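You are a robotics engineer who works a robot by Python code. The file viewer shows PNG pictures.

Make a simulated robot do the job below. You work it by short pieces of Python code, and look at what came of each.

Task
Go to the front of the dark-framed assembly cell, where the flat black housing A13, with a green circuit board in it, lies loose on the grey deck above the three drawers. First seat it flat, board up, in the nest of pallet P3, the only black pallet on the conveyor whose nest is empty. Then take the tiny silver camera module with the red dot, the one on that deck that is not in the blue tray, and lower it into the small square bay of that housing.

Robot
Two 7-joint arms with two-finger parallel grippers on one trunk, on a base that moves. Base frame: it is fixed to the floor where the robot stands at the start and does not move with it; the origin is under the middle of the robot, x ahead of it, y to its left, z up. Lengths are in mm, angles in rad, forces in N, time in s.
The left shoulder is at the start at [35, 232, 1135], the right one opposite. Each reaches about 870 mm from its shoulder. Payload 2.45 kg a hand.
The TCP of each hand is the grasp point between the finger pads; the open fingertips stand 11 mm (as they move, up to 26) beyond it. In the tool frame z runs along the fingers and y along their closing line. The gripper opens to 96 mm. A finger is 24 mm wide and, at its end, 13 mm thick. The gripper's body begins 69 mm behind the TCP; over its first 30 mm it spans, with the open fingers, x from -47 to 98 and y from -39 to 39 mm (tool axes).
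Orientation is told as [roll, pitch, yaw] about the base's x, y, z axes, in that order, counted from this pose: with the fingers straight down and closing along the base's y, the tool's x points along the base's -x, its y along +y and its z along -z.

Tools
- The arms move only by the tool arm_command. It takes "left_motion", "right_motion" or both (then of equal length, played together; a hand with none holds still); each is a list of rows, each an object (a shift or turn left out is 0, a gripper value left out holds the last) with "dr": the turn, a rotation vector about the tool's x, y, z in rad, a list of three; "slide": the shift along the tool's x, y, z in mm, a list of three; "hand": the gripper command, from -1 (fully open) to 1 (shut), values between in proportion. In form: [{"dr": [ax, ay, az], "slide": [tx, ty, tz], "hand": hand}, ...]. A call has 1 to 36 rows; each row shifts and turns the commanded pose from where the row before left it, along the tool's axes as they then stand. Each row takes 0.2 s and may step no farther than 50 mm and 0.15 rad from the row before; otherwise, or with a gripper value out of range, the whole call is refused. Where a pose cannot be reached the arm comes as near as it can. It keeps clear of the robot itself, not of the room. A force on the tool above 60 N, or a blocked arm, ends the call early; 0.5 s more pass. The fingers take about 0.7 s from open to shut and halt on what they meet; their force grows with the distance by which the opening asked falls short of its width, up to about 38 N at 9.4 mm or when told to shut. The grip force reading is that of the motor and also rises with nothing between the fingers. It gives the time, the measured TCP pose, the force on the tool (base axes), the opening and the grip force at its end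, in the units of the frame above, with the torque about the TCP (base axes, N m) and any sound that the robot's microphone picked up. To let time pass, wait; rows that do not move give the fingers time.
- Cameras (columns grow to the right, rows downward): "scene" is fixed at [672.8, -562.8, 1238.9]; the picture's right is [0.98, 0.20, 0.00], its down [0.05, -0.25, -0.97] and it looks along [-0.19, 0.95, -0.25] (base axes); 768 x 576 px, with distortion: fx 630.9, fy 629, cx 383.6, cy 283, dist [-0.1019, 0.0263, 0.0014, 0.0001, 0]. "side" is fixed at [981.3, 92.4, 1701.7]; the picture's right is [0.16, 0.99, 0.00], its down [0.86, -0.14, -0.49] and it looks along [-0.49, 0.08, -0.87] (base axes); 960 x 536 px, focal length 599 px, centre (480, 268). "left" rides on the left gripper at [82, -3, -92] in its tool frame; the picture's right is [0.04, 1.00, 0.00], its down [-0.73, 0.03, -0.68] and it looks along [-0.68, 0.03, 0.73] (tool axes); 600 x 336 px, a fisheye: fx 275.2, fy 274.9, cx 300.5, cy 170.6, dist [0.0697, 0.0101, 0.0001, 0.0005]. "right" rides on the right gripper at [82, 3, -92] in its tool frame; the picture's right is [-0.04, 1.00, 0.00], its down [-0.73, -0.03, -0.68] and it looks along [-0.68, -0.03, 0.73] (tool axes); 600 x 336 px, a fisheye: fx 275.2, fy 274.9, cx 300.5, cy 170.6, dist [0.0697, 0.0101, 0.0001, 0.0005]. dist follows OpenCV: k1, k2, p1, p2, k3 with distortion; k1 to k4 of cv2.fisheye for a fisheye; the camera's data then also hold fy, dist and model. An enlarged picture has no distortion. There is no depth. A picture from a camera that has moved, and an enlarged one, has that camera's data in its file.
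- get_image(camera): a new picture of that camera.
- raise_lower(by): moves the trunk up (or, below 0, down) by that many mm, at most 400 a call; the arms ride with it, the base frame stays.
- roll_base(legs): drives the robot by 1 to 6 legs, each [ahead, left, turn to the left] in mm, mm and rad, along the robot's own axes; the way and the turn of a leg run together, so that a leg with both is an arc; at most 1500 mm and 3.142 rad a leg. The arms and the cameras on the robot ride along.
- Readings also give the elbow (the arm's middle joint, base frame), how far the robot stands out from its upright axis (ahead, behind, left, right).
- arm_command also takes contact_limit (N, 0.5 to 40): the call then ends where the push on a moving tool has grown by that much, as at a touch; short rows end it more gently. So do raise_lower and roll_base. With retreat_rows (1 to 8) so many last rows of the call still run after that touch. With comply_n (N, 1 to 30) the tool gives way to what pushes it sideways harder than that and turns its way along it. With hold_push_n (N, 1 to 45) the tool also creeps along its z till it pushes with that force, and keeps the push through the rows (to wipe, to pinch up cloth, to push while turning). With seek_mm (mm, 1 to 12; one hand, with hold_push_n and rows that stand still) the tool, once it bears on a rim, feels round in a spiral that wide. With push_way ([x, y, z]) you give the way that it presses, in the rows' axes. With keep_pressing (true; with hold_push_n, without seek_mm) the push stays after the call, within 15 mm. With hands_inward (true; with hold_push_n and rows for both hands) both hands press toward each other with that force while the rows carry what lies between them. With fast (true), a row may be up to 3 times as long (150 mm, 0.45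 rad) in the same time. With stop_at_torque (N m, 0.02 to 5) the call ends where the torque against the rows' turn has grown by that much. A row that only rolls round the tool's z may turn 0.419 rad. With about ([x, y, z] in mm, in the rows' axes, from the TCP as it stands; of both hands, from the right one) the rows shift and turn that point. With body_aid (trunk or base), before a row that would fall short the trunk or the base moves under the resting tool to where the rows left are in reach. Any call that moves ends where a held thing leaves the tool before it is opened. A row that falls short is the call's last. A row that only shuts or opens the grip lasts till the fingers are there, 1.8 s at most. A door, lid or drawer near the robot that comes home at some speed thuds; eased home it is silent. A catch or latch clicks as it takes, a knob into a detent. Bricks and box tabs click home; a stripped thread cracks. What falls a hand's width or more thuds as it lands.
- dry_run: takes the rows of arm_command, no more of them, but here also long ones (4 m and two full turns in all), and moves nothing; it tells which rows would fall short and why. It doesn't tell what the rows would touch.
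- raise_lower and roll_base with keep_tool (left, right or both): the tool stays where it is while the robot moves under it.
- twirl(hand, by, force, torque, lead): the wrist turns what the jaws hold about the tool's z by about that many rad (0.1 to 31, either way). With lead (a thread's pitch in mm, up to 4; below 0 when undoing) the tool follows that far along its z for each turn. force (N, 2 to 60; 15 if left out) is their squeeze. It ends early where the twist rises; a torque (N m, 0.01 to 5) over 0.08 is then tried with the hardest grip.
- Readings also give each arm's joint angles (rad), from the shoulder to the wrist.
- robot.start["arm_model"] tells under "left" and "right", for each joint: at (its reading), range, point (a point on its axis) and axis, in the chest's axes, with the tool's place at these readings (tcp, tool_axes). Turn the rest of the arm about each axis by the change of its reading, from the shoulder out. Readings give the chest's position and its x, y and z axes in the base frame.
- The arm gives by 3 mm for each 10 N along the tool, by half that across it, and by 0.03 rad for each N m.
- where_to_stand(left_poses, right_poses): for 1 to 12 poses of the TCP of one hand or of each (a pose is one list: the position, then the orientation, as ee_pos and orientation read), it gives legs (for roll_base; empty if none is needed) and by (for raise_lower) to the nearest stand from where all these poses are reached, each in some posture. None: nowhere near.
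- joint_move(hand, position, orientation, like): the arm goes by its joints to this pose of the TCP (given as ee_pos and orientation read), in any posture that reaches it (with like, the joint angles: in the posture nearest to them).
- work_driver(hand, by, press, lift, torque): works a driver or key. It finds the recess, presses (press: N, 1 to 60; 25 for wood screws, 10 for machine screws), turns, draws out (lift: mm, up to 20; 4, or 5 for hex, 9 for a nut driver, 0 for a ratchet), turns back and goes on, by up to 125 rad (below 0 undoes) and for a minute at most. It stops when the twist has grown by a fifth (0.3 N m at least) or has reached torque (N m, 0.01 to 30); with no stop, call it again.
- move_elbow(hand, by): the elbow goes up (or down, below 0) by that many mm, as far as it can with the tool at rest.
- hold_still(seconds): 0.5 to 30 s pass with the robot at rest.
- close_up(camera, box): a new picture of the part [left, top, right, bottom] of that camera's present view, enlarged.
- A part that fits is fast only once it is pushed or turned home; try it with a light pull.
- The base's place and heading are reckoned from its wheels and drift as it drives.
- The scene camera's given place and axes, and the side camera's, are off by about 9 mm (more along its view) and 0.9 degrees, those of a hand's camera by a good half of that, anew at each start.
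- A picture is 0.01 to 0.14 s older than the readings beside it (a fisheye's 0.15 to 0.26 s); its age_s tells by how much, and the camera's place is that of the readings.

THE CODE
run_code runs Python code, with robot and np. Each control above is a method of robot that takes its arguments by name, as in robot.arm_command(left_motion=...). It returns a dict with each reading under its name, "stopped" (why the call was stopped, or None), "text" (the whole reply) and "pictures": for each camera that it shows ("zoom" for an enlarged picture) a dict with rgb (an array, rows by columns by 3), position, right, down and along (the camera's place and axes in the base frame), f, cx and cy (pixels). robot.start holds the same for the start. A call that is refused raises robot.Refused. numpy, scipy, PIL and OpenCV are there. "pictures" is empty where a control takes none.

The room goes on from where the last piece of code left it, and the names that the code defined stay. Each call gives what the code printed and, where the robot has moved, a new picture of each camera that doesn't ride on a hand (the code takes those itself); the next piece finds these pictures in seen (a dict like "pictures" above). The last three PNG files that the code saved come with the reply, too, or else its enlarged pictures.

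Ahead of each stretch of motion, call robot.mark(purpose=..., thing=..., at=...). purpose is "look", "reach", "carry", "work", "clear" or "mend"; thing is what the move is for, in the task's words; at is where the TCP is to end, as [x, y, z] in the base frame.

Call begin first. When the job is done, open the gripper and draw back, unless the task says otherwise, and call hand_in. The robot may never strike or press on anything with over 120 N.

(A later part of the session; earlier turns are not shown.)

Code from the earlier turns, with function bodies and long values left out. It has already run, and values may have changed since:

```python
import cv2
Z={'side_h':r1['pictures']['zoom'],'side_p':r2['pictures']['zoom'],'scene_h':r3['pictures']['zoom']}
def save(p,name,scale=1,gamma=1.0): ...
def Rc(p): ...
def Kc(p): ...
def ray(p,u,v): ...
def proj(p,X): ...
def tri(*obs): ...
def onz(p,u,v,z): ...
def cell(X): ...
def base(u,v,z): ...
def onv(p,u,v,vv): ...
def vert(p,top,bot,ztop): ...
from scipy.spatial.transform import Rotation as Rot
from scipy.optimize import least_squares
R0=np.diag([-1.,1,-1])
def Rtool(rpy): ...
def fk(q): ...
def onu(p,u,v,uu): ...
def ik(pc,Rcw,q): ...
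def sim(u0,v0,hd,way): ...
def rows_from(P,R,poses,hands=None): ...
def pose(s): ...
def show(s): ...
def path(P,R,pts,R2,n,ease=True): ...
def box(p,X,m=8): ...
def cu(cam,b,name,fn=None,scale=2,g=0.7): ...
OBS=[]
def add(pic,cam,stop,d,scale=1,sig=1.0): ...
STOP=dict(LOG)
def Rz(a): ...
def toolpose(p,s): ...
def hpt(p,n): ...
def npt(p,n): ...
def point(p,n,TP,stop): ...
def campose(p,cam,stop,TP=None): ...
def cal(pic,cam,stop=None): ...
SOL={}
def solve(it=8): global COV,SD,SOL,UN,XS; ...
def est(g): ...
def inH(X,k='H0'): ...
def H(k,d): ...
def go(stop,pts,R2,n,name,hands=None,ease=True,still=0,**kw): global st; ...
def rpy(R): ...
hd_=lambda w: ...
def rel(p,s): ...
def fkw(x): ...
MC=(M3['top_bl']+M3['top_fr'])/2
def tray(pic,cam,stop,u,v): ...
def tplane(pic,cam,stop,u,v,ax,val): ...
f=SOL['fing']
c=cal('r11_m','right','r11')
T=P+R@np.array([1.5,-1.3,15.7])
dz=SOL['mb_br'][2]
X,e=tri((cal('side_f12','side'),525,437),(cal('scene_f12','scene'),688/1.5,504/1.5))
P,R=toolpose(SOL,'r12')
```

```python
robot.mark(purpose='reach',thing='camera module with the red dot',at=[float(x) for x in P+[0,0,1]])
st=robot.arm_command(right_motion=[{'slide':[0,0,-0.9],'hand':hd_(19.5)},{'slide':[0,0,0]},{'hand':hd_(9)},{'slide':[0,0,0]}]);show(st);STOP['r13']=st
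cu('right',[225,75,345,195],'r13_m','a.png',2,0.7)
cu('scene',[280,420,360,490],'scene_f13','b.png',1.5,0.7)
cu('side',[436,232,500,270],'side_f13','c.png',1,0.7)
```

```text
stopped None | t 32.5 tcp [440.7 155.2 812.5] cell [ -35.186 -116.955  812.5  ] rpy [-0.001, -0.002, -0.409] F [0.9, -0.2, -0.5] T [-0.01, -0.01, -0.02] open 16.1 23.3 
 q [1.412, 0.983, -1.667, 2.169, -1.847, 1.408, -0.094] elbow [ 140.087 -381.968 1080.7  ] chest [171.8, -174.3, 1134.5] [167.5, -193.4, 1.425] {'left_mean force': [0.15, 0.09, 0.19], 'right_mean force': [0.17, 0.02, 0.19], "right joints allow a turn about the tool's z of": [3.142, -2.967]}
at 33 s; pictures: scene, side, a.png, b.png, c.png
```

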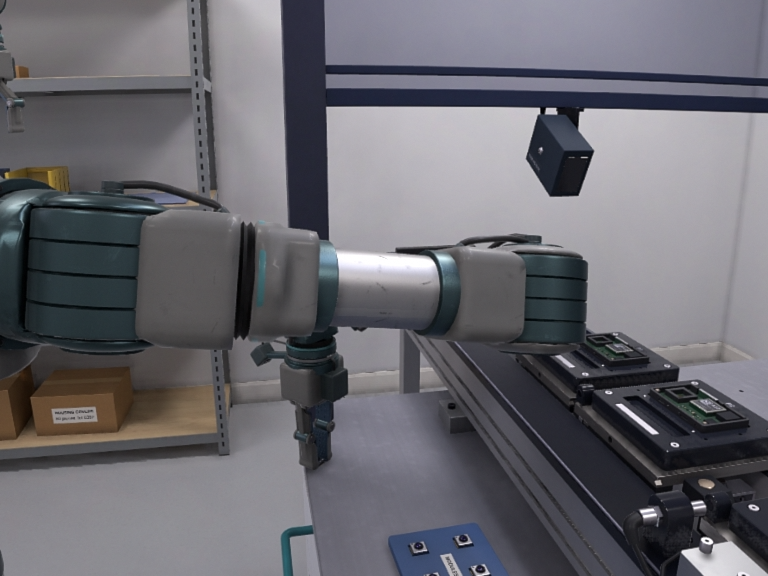

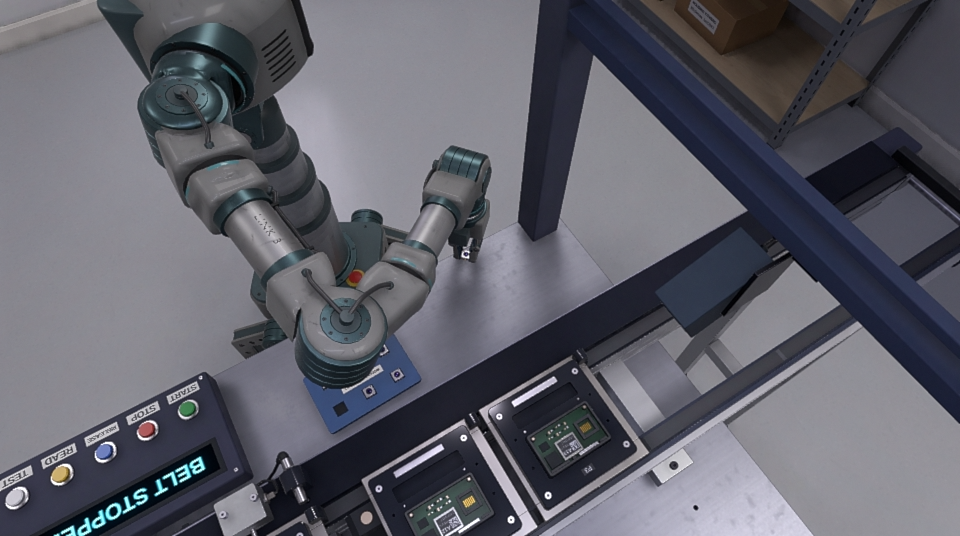

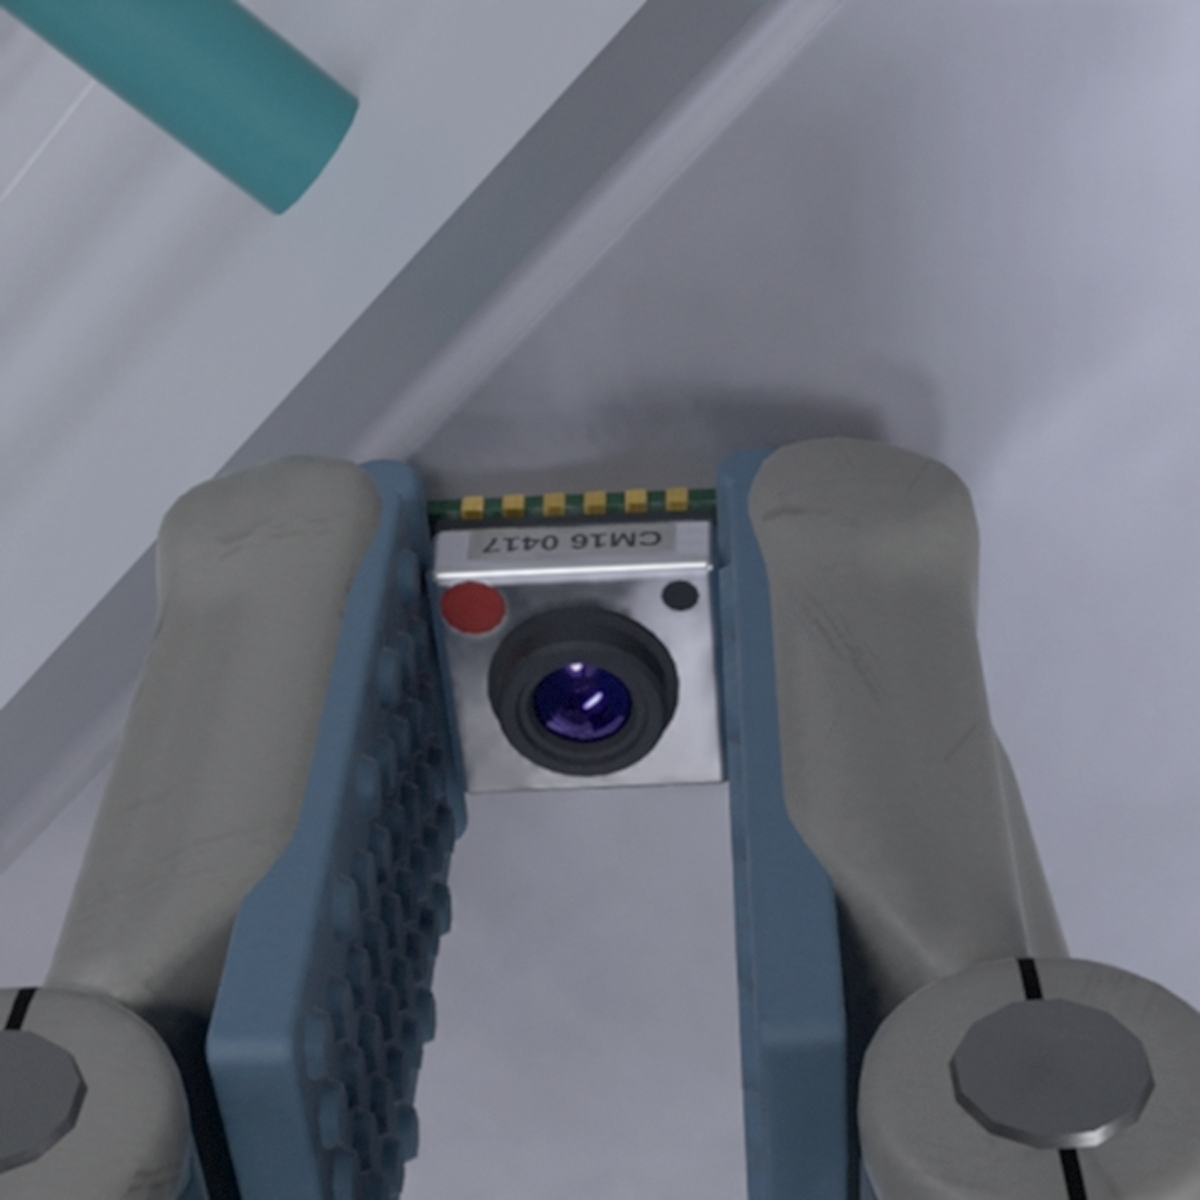

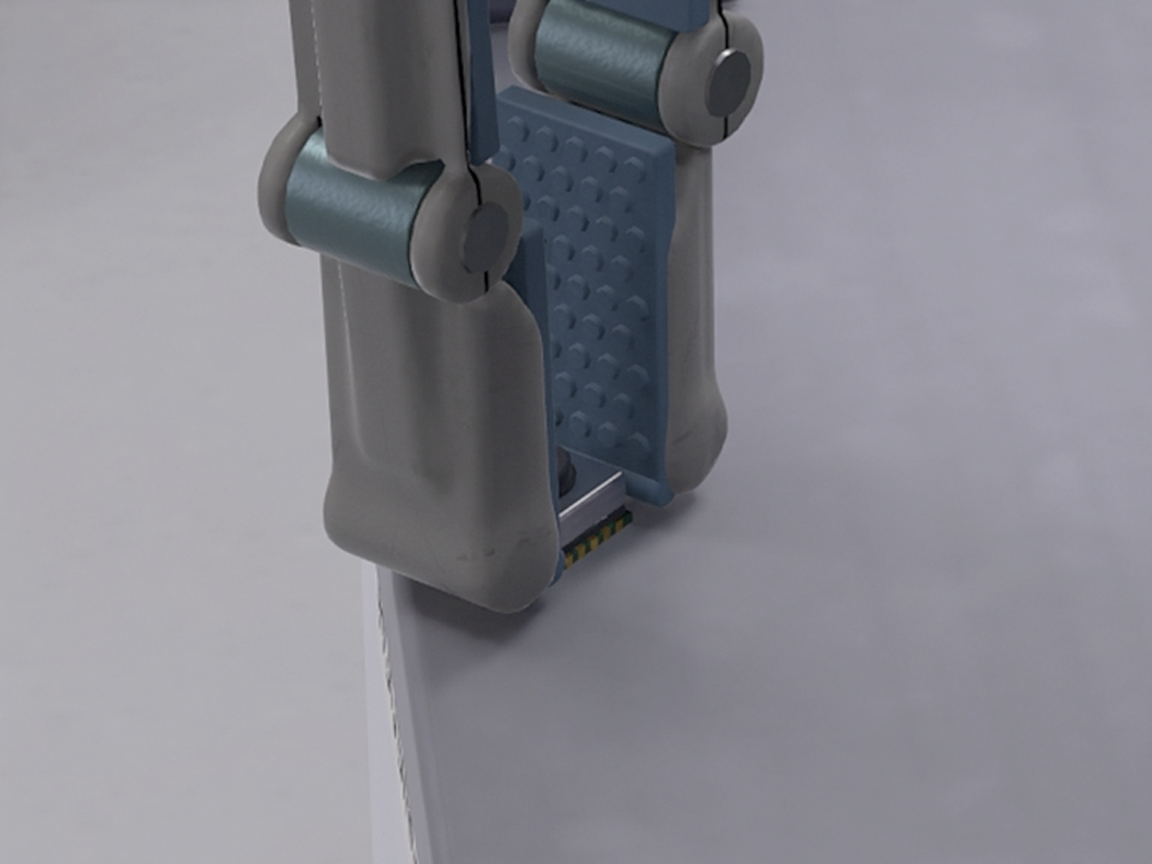

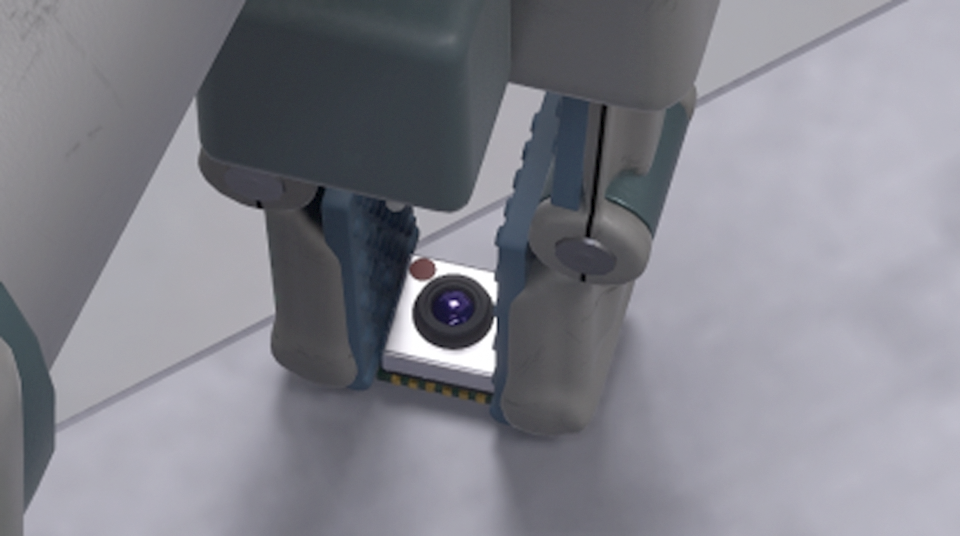

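```python
hs=[]
for s,a,b in [('13',(585,256),(729,82)),('13',(258,185),(487,237))]:
    X,e=tri((cal('side_f'+s,'side'),*a),(cal('scene_f'+s,'scene'),b[0]/1.5,b[1]/1.5));print(s,'knuckle',X,'tip above deck',X[2]-46.7-dz,e);hs.append(X[2]-dz)
SOL['d_r13']=np.zeros(6)
kz=tplane('r13_m','right','r13',1052/2,1070/2,0,SOL['fing'][2]);print(kz);zb=kz[2]+np.mean(hs);print('module bottom in tool',zb)
def modpts(pic,stop,d,zb): return {n:tplane(pic,'right',stop,u/2,v/2,2,zb-z) for n,(u,v,z) in d.items()}
for z_ in (zb,zb+0.4): print(modpts('r13_m','r13',{'red':(473,607.5,6.45),'blk':(679.5,595.5,6.45),'p1':(472,497,0),'p6':(677,488,0),'tf1':(450,581,6.3),'tf2':(700,569,6.3),'tb1':(480,793,6.3),'tb2':(715,783,6.3)},z_))
print(modpts('r12_m','r12',{'red':(472,616,6.45),'blk':(681.5,607.5,6.45),'p1':(472,505,0),'p6':(679,499,0),'c1':(426,508,0),'c2':(726,500,0)},28.1))
print(SOL['bay'],SOL['H3'],SOL['N'])
c=cal('side_h3','side');print([inH(onz(c,u/1.5,v/1.5,SOL['H3'][2]+SOL['bay'][2]),'H3') for u,v in [(789,274),(891,210),(965,318),(862,384)]])
```

```text
13 knuckle [461.843 168.165 834.15 ] tip above deck 3.2277214050212706 [0.0, 0.0]
13 knuckle [445.668 130.618 833.893] tip above deck 2.9702426477227846 [0.2, 0.2]
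[ 13.177  20.582 -20.506]
module bottom in tool 29.293463459899996
{'red': array([ 5.109, -5.497, 22.843]), 'blk': array([ 5.475,  5.424, 22.843]), 'p1': array([ 7.786, -5.715, 29.293]), 'p6': array([ 7.956,  5.344, 29.293]), 'tf1': array([ 6.726, -6.548, 22.993]), 'tf2': array([ 7.002,  6.569, 22.993]), 'tb1': array([-7.593, -6.417, 22.993]), 'tb2': array([-7.372,  6.783, 22.993])}
{'red': array([ 4.828, -5.553, 23.243]), 'blk': array([ 5.196,  5.406, 23.243]), 'p1': array([ 7.53 , -5.769, 29.693]), 'p6': array([ 7.7  ,  5.327, 29.693]), 'tf1': array([ 6.452, -6.607, 23.393]), 'tf2': array([ 6.729,  6.555, 23.393]), 'tb1': array([-7.917, -6.476, 23.393]), 'tb2': array([-7.695,  6.77 , 23.393])}
{'red': array([ 5.409, -5.437, 21.65 ]), 'blk': array([ 5.547,  5.544, 21.65 ]), 'p1': array([ 8.052, -5.606, 28.1  ]), 'p6': array([ 8.03 ,  5.468, 28.1  ]), 'c1': array([ 7.952, -8.081, 28.1  ]), 'c2': array([ 7.877,  7.974, 28.1  ])}
[ 0.511 26.99  -0.248 12.061  8.43 ] [817.52  234.037 947.802   0.392] [806.315 228.985 940.452   0.389]
[array([-7.91 , 18.691, -0.248]), array([-7.854, 35.457, -0.248]), array([ 8.951, 35.312, -0.248]), array([ 8.948, 18.435, -0.248])]
at 33 s; pictures: none, as the robot has not moved
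```

```python
P,R=pose(st);P=np.r_[MC[:2],dz+zb]
BAY=SOL['H3'][:3]+Rz(SOL['H3'][3])@SOL['bay'][:3];bc=cell(BAY);print(BAY,bc)
R2=Rtool([-0.002,0,SOL['H3'][3]-0.020])
T=BAY+[0,0,zb+5]
ps=[(P+[0,0,4],R),(P+[0,0,13],R)]
ps2=path(ps[-1][0],R,[base(-22,-122,880),base(65,-145,955),base(190,-172,1002),base(300,-170,1010),T+[0,0,14]],R2,20)
ps3=[(T+[0,0,h],R2) for h in (9,5.5,3,1.2,0)]
print(np.round([cell(p) for p,_ in ps2]).tolist())
rows=rows_from(P,R,ps+ps2+ps3)+[{'slide':[0,0,0]}]*3
d=robot.dry_run(right_motion=rows);print(d['text'])
assert 'every row is in reach' in d['text']
robot.mark(purpose='carry',thing='camera module to the bay of housing A13',at=[float(x) for x in BAY+[0,0,26.5]])
st=robot.arm_command(right_motion=rows);show(st);STOP['r14']=st
cu('right',[225,75,345,195],'r14_m','a.png',2,0.55)
cu('scene',[565,305,635,362],'scene_f14','b.png',1.5,0.55)
cu('right',[100,40,380,200],'r14_w','c.png',2,0.6)
```

```text
[807.677 259.174 947.553] [ 343.945 -158.686  947.553]
[[-33.0, -119.0, 837.0], [-31.0, -119.0, 852.0], [-26.0, -121.0, 869.0], [-18.0, -123.0, 888.0], [-4.0, -127.0, 906.0], [15.0, -132.0, 924.0], [38.0, -138.0, 940.0], [65.0, -145.0, 955.0], [92.0, -152.0, 968.0], [120.0, -159.0, 980.0], [148.0, -165.0, 990.0], [176.0, -170.0, 998.0], [205.0, -174.0, 1006.0], [233.0, -175.0, 1011.0], [260.0, -175.0, 1013.0], [284.0, -173.0, 1012.0], [304.0, -169.0, 1009.0], [321.0, -165.0, 1004.0], [335.0, -161.0, 999.0], [344.0, -159.0, 996.0]]
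every row is in reach
stopped None | t 39.2 tcp [807.3 259.6 981.9] cell [ 343.757 -158.149  981.9  ] rpy [-0.006, -0.006, 0.371] F [0.1, 0.9, -0.1] T [-0.03, -0.02, -0.02] open 15.9 23.3 
 q [1.705, 1.073, -1.475, 1.033, -1.63, 1.712, -2.133] elbow [ 143.276 -407.871 1145.9  ] chest [173.5, -174.7, 1133.9] [167.5, -193.4, 1.425] {'left_mean force': [-0.09, -0.1, 0.03], 'right_mean force': [0.07, -0.06, -0.03], "right joints allow a turn about the tool's z of": [5.061, -0.873]}
at 39 s; pictures: scene, side, a.png, b.png, c.png
```

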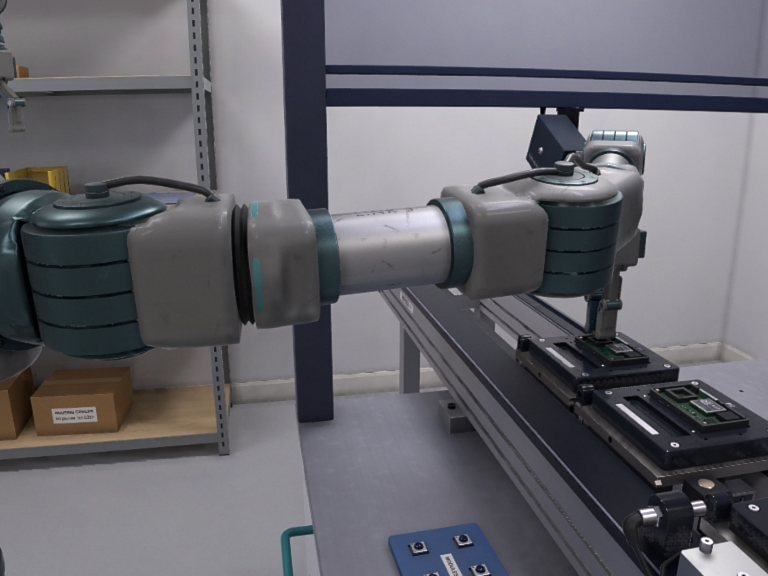

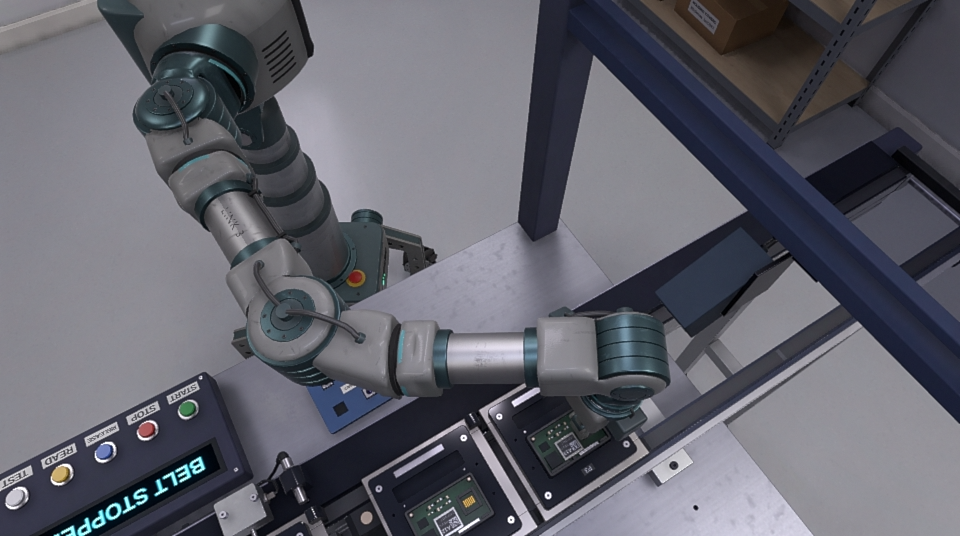

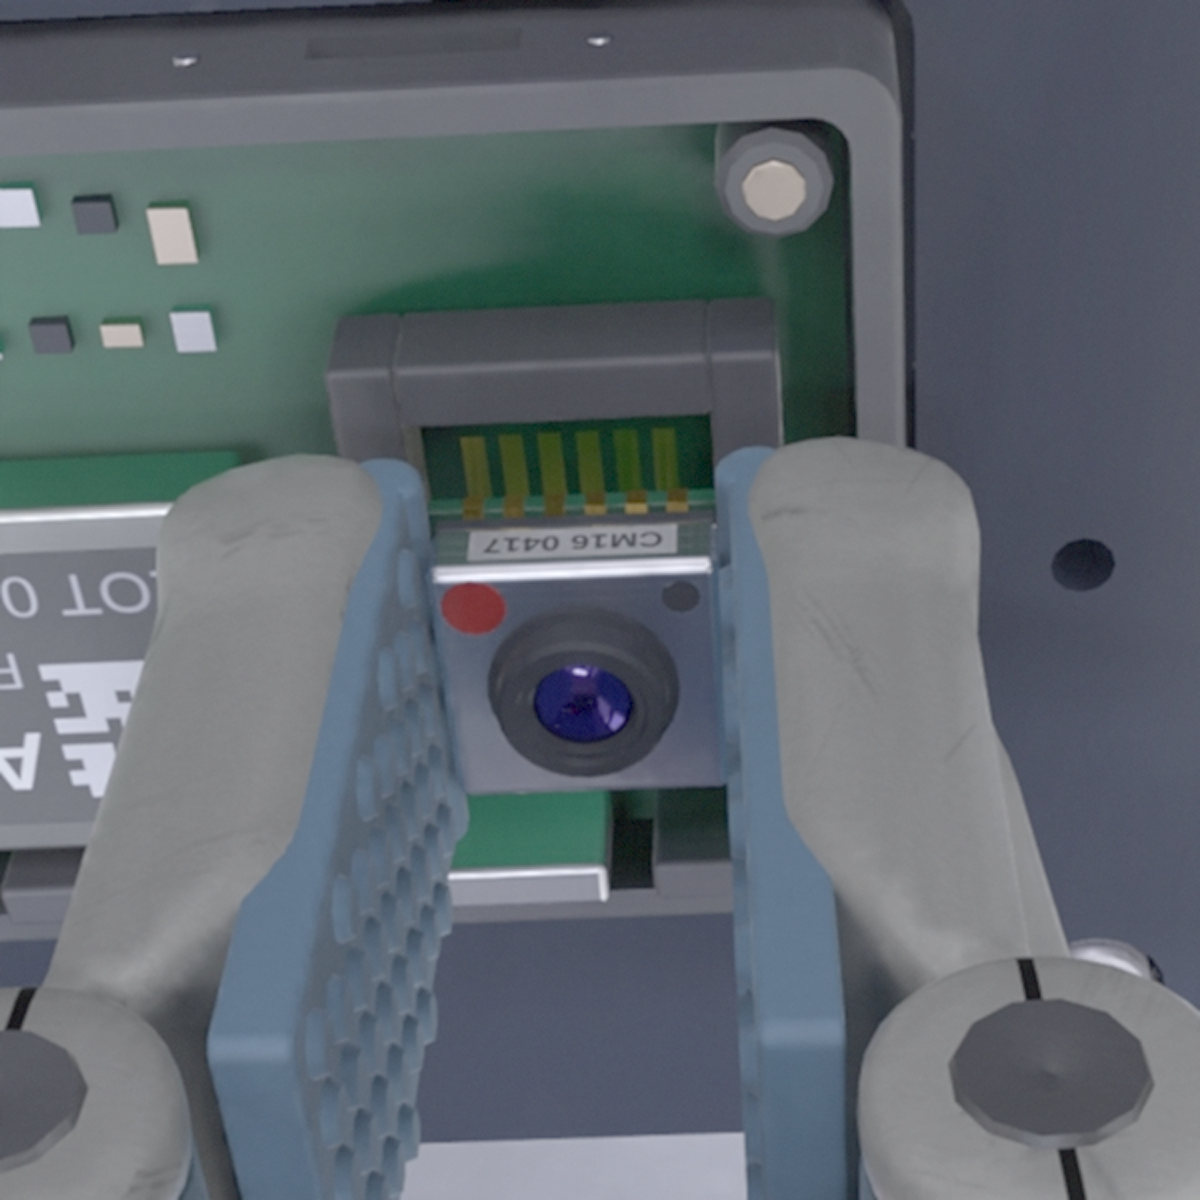

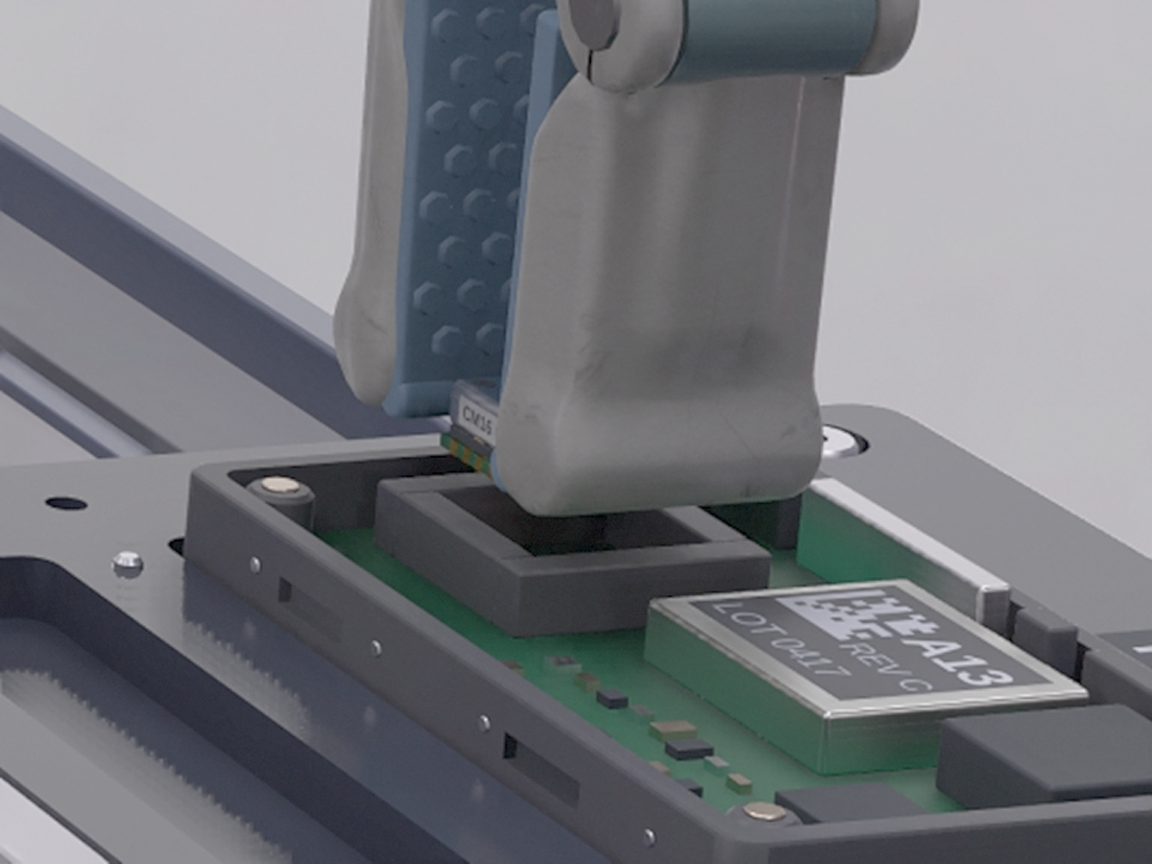

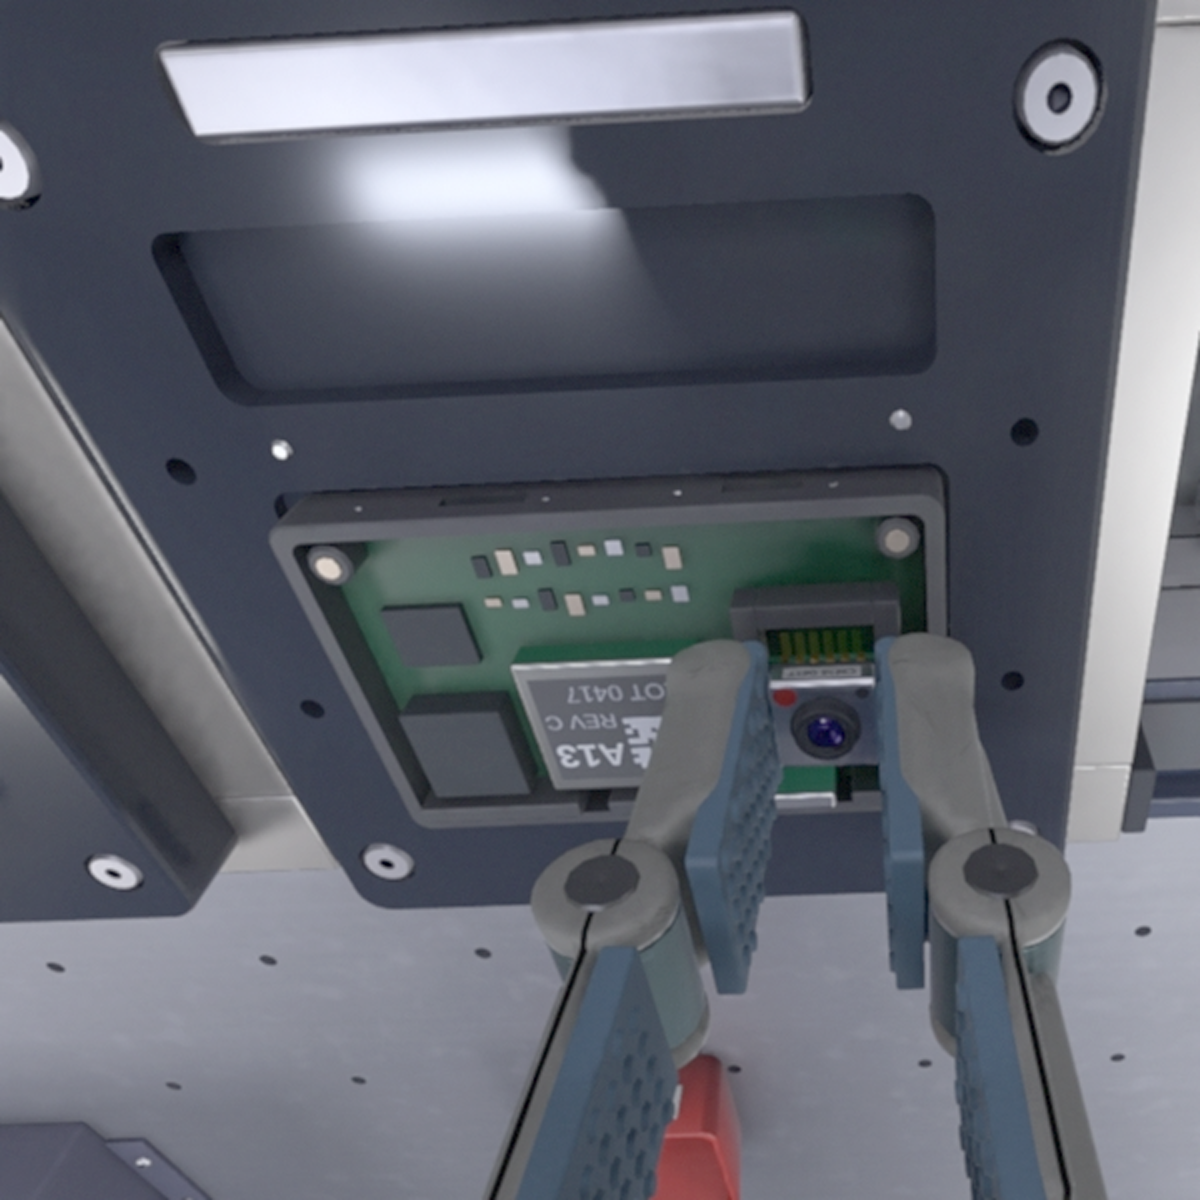

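```python
add('r14_w','right','r14',{'N:s1':(1059,97),'N:h1':(1024.5,432),'N:h4':(180,471),'N:h3':(312,709),'N:h2':(1012,680.5),'N:s3':(386,863),'H3:boss1':(327.5,568),'H3:sh_fr':(511,665)},2,0.6)
add('r14_m','right','r14',H('H3',{'boss2':(774,190),'w1':(193.5,331.5),'bay_o_fr':(327,372),'bay_o_fl':(779,351),'bay_i_fr':(401,428),'bay_i_fl':(713,413.5)}),2,1.0)
solve(3)
MT0=np.array([-0.2,-0.03,zb])
def relm(p,s):
    P,R=toolpose(p,s);return np.r_[Rz(-p['H3'][3])@(P+R@MT0-p['H3'][:3])-p['bay'][:3],Rot.from_matrix(Rz(-p['H3'][3])@R@R0@Rz(0.018)).as_rotvec()]
print(est(lambda p:relm(p,'r14')))
print(modpts('r14_m','r14',{'red':(473.5,608.5,6.45),'blk':(680.5,596.5,6.45),'p1':(472.5,498,0),'p6':(677.5,489,0)},zb))
def inB(X): return inH(X,'H3')-SOL['bay'][:3]
print('corner',inB(tri((cal('r14_m','right','r14'),723.5/2,489.5/2),(cal('scene_f14','scene'),439/1.5,446/1.5))[0]),tri((cal('r14_m','right','r14'),723.5/2,489.5/2),(cal('scene_f14','scene'),439/1.5,446/1.5))[1])
h=relm(SOL,'r14')[2];zr=SOL['H3'][2]+SOL['bay'][2];c=cal('r14_m','right','r14')
print([inB(onz(c,u/2,v/2,zr)) for u,v in [(401,428),(713,413.5)]],[inB(onz(c,u/2,v/2,zr+h)) for u,v in [(472.5,498),(677.5,489)]])
P,R=toolpose(SOL,'r14');print(proj(cal('scene_f14','scene'),[P+R@(MT0+[8.15,7.9,0]),P+R@np.array([11.9,8,26])]+[point(SOL,'H3:'+n,None,None) for n in ('boss2','bay_i_fl','bay_i_fr','bay_o_fr')])*1.5)
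```

```text
it 2 rms 0.701942806527617
  out scene_h2 H0:bay_o_fr [-0.482  2.953]
  out scene_h2 H0:sh_fr [ 0.978 -2.614]
  out fingR T:top-- [3.098 2.834]
  out fingL T:top++ [-2.731  0.065]
  out fingL T:top-+ [-3.421  2.814]
  out side_f2 T:kn-- [1.83  2.525]
(array([ 1.483,  0.938,  4.303, -0.005, -0.007, -0.001]), array([0.154, 0.086, 0.244, 0.002, 0.002, 0.002]))
{'red': array([ 5.031, -5.472, 22.843]), 'blk': array([ 5.397,  5.476, 22.843]), 'p1': array([ 7.707, -5.688, 29.293]), 'p6': array([ 7.878,  5.372, 29.293])}
corner [-7.414  9.212  4.427] [0.8, 0.8]
[array([-8.436, -8.563, -0.   ]), array([-8.462,  8.501, -0.   ])] [array([-6.547, -4.563,  4.303]), array([-6.541,  6.499,  4.303])]
[[457.845 444.02 ]
 [418.891 411.738]
 [280.774 484.812]
 [437.315 492.161]
 [536.857 557.323]
 [520.729 574.75 ]]
at 39 s; pictures: none, as the robot has not moved
```

```python
st=robot.hold_still(seconds=1.5);show(st);STOP['r15']=st
cu('right',[225,75,345,195],'r15_m','a.png',2,0.55)
cu('scene',[565,305,635,362],'scene_f15','b.png',1.5,0.55)
cu('right',[100,40,380,200],'r15_w')
def gray(p): return cv2.cvtColor((255*(np.asarray(Z[p]['rgb'])/255.)**0.6).astype(np.uint8),cv2.COLOR_RGB2GRAY).astype(np.float32)
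def track(a,b,u,v,w=14,s=45):
    A,B=gray(a),gray(b);t=cv2.getRectSubPix(A,(2*w+1,2*w+1),(u-.5,v-.5));I=cv2.getRectSubPix(B,(2*(w+s)+1,2*(w+s)+1),(u-.5,v-.5))
    m=cv2.matchTemplate(I,t,cv2.TM_CCOEFF_NORMED);j,i=np.unravel_index(m[1:-1,1:-1].argmax(),m[1:-1,1:-1].shape);i+=1;j+=1
    q=lambda l,c,r_:0.5*(l-r_)/(l-2*c+r_)
    return u+i-s+q(m[j,i-1],m[j,i],m[j,i+1]),v+j-s+q(m[j-1,i],m[j,i],m[j+1,i]),m[j,i]
def locate(s,ref='r14'):
    ob=[]
    for pic,cam,stop,n,u,v,sg in OBS:
        if stop==ref and cam=='right' and 'bay_i' not in n:
            p2=pic.replace(ref,s);u2,v2,sc=track(pic,p2,u,v,22 if pic.endswith('m') else 12,60 if pic.endswith('m') else 25)
            if sc>0.8: ob.append((p2,point(SOL,n,None,None),u2,v2,sg))
    def f(d):
        p=dict(SOL);p['d_'+s]=d;C,R=campose(p,'right',s);o=[]
        for pic,X,u,v,sg in ob:
            c=R.T@(X-C);z=Z[pic];o+=[(z['f']*c[0]/c[2]+z['cx']-u)/sg,(z['f']*c[1]/c[2]+z['cy']-v)/sg]
        return np.r_[o,d/np.array([1,1,1,.003,.003,.003])]
    so=least_squares(f,np.zeros(6),x_scale=[1,1,1,.005,.005,.005]);so=least_squares(f,so.x,x_scale=[1,1,1,.005,.005,.005],loss='soft_l1');SOL['d_'+s]=so.x
    print(s,len(ob),'rms',np.sqrt((so.fun**2).mean()).round(2),'module in bay frame',relm(SOL,s))
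    P,R=toolpose(SOL,s);sp='scene_f'+s[1:]
    u,v,sc=track('scene_f14',sp,430/1.5,330/1.5,40,60)
    print(' scene corner seen',np.array([439+u*1.5-430,446+v*1.5-330]),round(float(sc),2),'predicted',proj(cal(sp,'scene'),[P+R@(MT0+[8.15,7.9,0])])[0]*1.5)
    return relm(SOL,s)
e=locate('r15')
```

```text
stopped None | t 40.7 tcp [807.4 259.6 981.8] cell [ 343.849 -158.187  981.8  ] rpy [-0.006, -0.004, 0.371] F [0.0, -0.1, 0.1] T [0.01, -0.02, 0.0] open 15.9 23.7 
 q [1.705, 1.073, -1.475, 1.031, -1.63, 1.712, -2.135] elbow [ 143.276 -407.871 1145.9  ] chest [173.5, -174.7, 1133.9] [167.5, -193.4, 1.425] {'left_mean force': [-0.14, -0.21, -0.16], 'right_mean force': [0.11, 0.07, -0.11]}
r15 12 rms 0.49 module in bay frame [-0.22   1.2    4.379 -0.004 -0.005 -0.001]
 scene corner seen [439.873 446.85 ] 1.0 predicted [438.927 443.428]
at 41 s; pictures: scene, side, a.png, b.png
```

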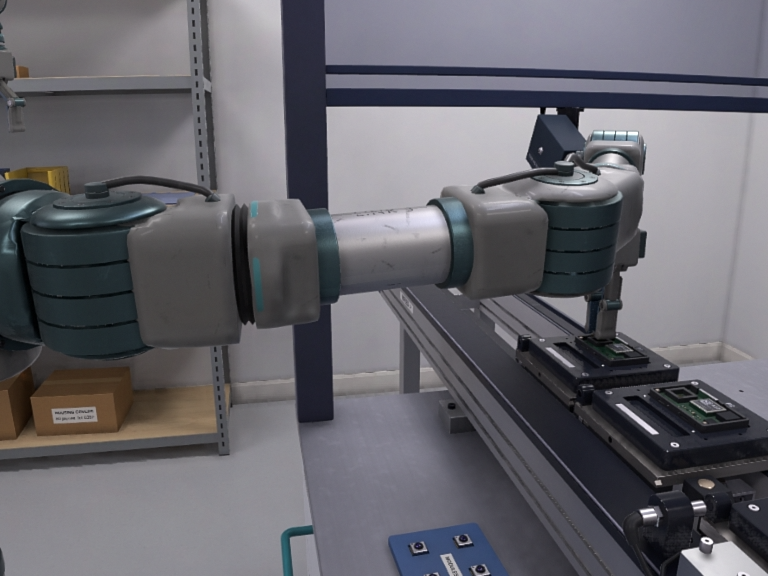

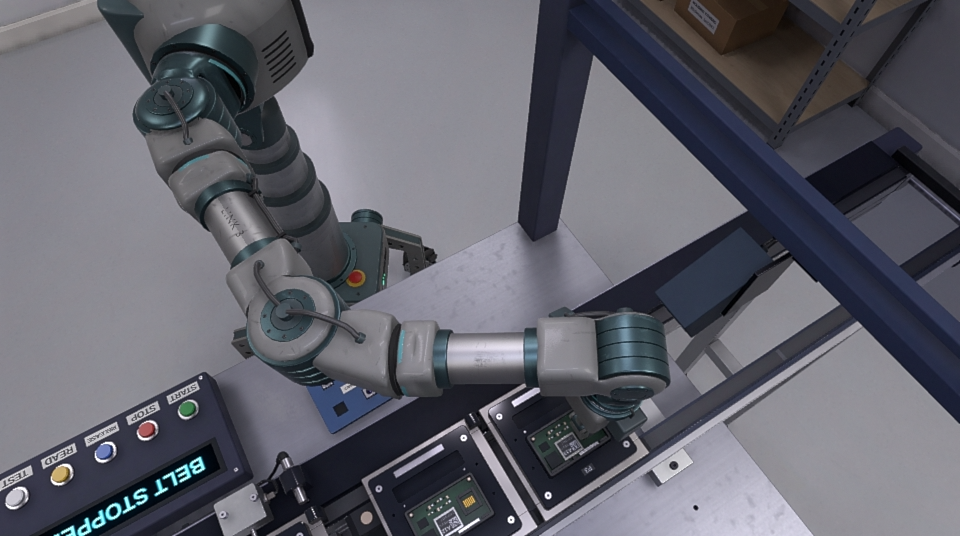

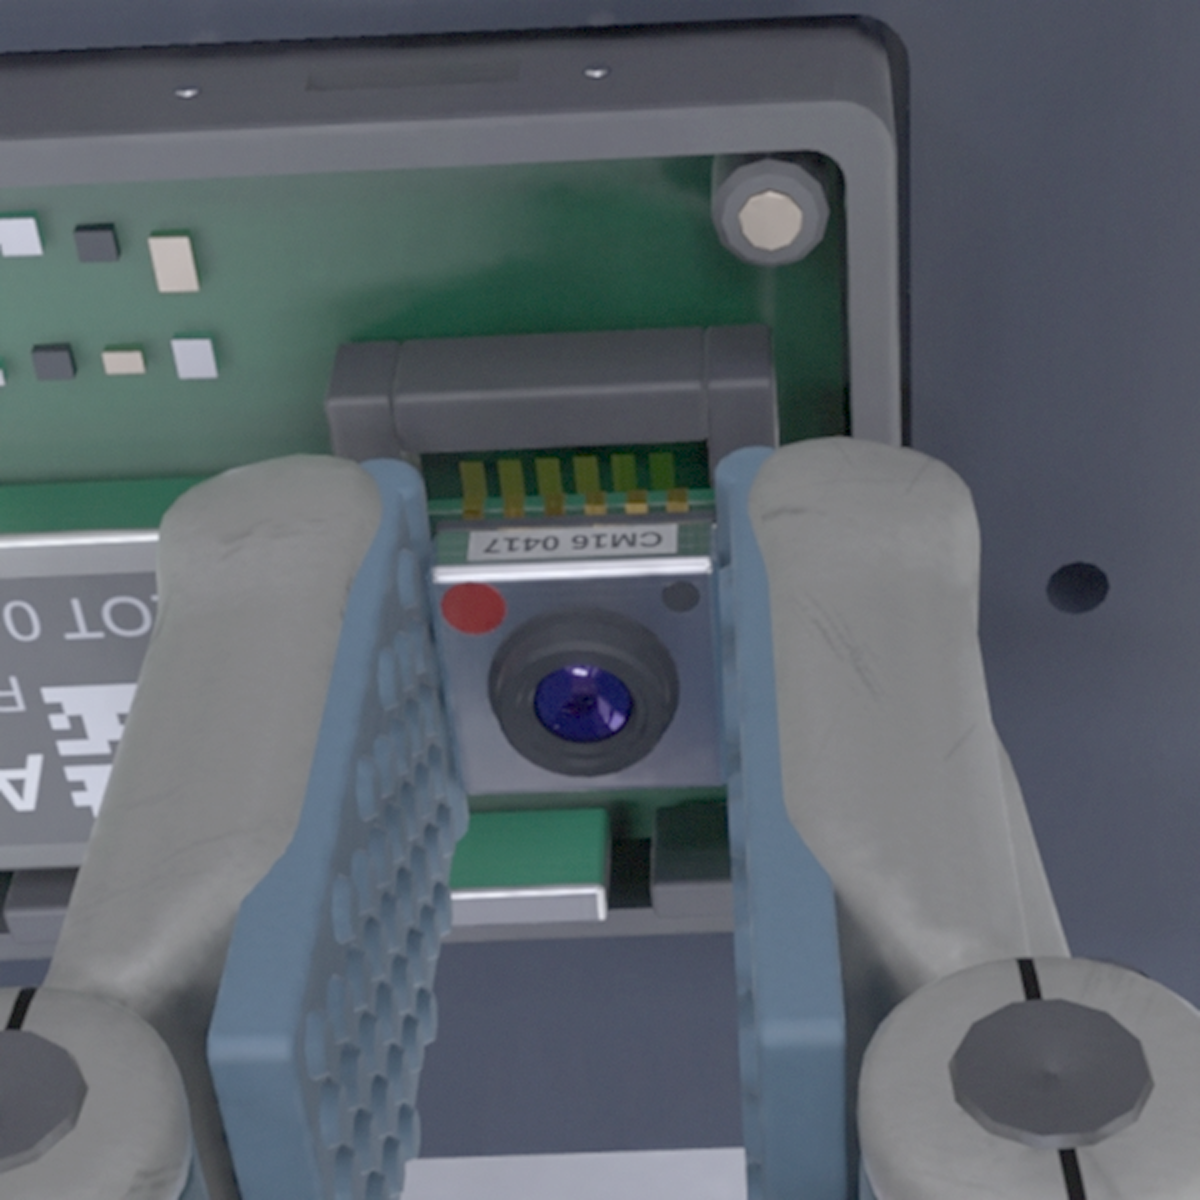

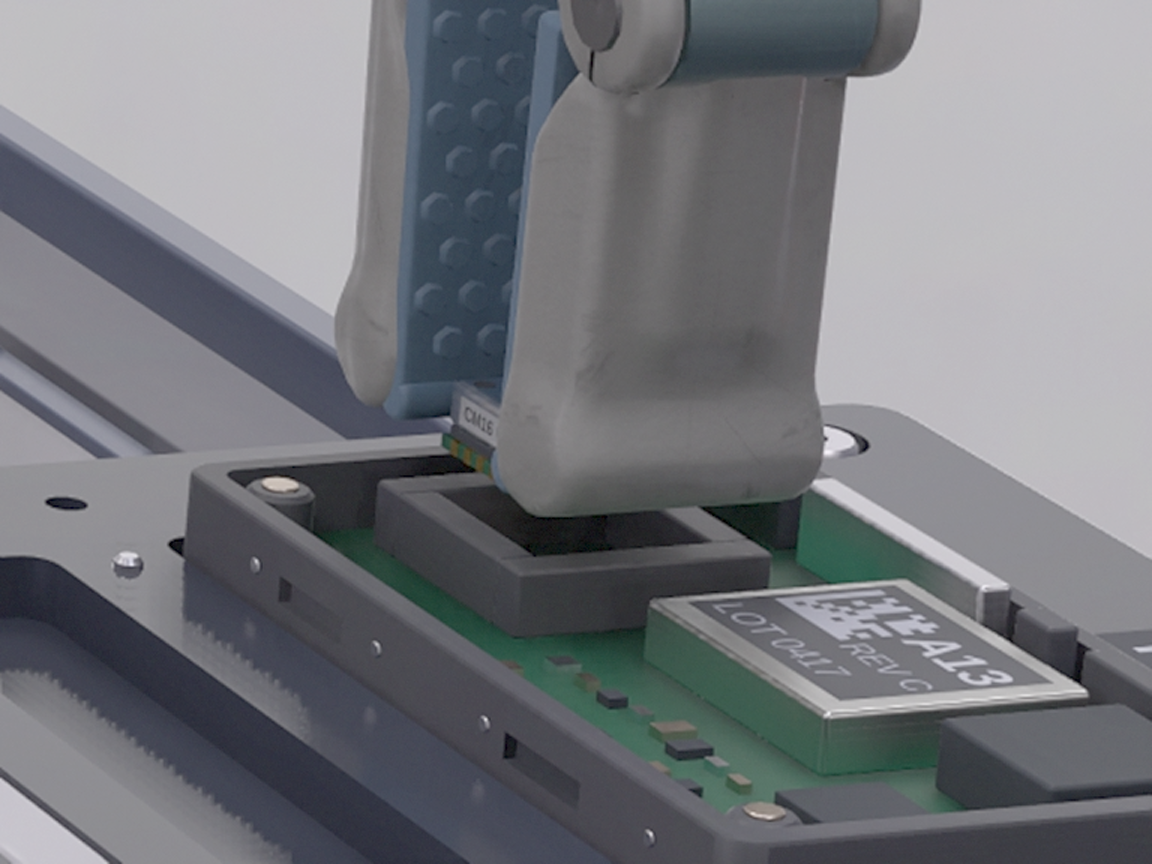

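```python
def fine(frm,d,name,n=4,still=3,**kw):
    P,R=toolpose(SOL,frm);T=P+Rz(SOL['H3'][3])@np.array(d,float)
    go(frm,[T],R,n,name,ease=False,still=still,**kw)
    cu('right',[225,75,345,195],name+'_m','a.png',2,0.55)
    cu('scene',[565,305,635,362],'scene_f'+name[1:],'b.png',1.5,0.55)
    cu('right',[100,40,380,200],name+'_w')
    return locate(name)
robot.mark(purpose='carry',thing='camera module into the bay of housing A13',at=[float(x) for x in BAY+[0,0,26.5]])
e=fine('r15',[0.15,-1.2,-3.1],'r16',contact_limit=3)
```

```text
stopped None | t 42.3 tcp [807.7 259.8 979.4] cell [ 344.203 -158.114  979.4  ] rpy [-0.006, -0.004, 0.371] F [-0.1, 0.2, -0.1] T [-0.01, -0.01, 0.02] open 15.9 23.5 
 q [1.7, 1.079, -1.475, 1.038, -1.628, 1.707, -2.133] elbow [ 144.116 -410.586 1149.3  ] chest [173.5, -174.7, 1133.9] [167.5, -193.4, 1.425] {'left_mean force': [0.02, -0.22, -0.1], 'right_mean force': [0.02, 0.02, -0.21], "right joints allow a turn about the tool's z of": [5.061, -0.873]}
r16 11 rms 16.73 module in bay frame [-0.56   0.193  1.663 -0.004 -0.005 -0.001]
 scene corner seen [439.699 479.632] 0.99 predicted [438.721 476.198]
at 42 s; pictures: scene, side, a.png, b.png
```

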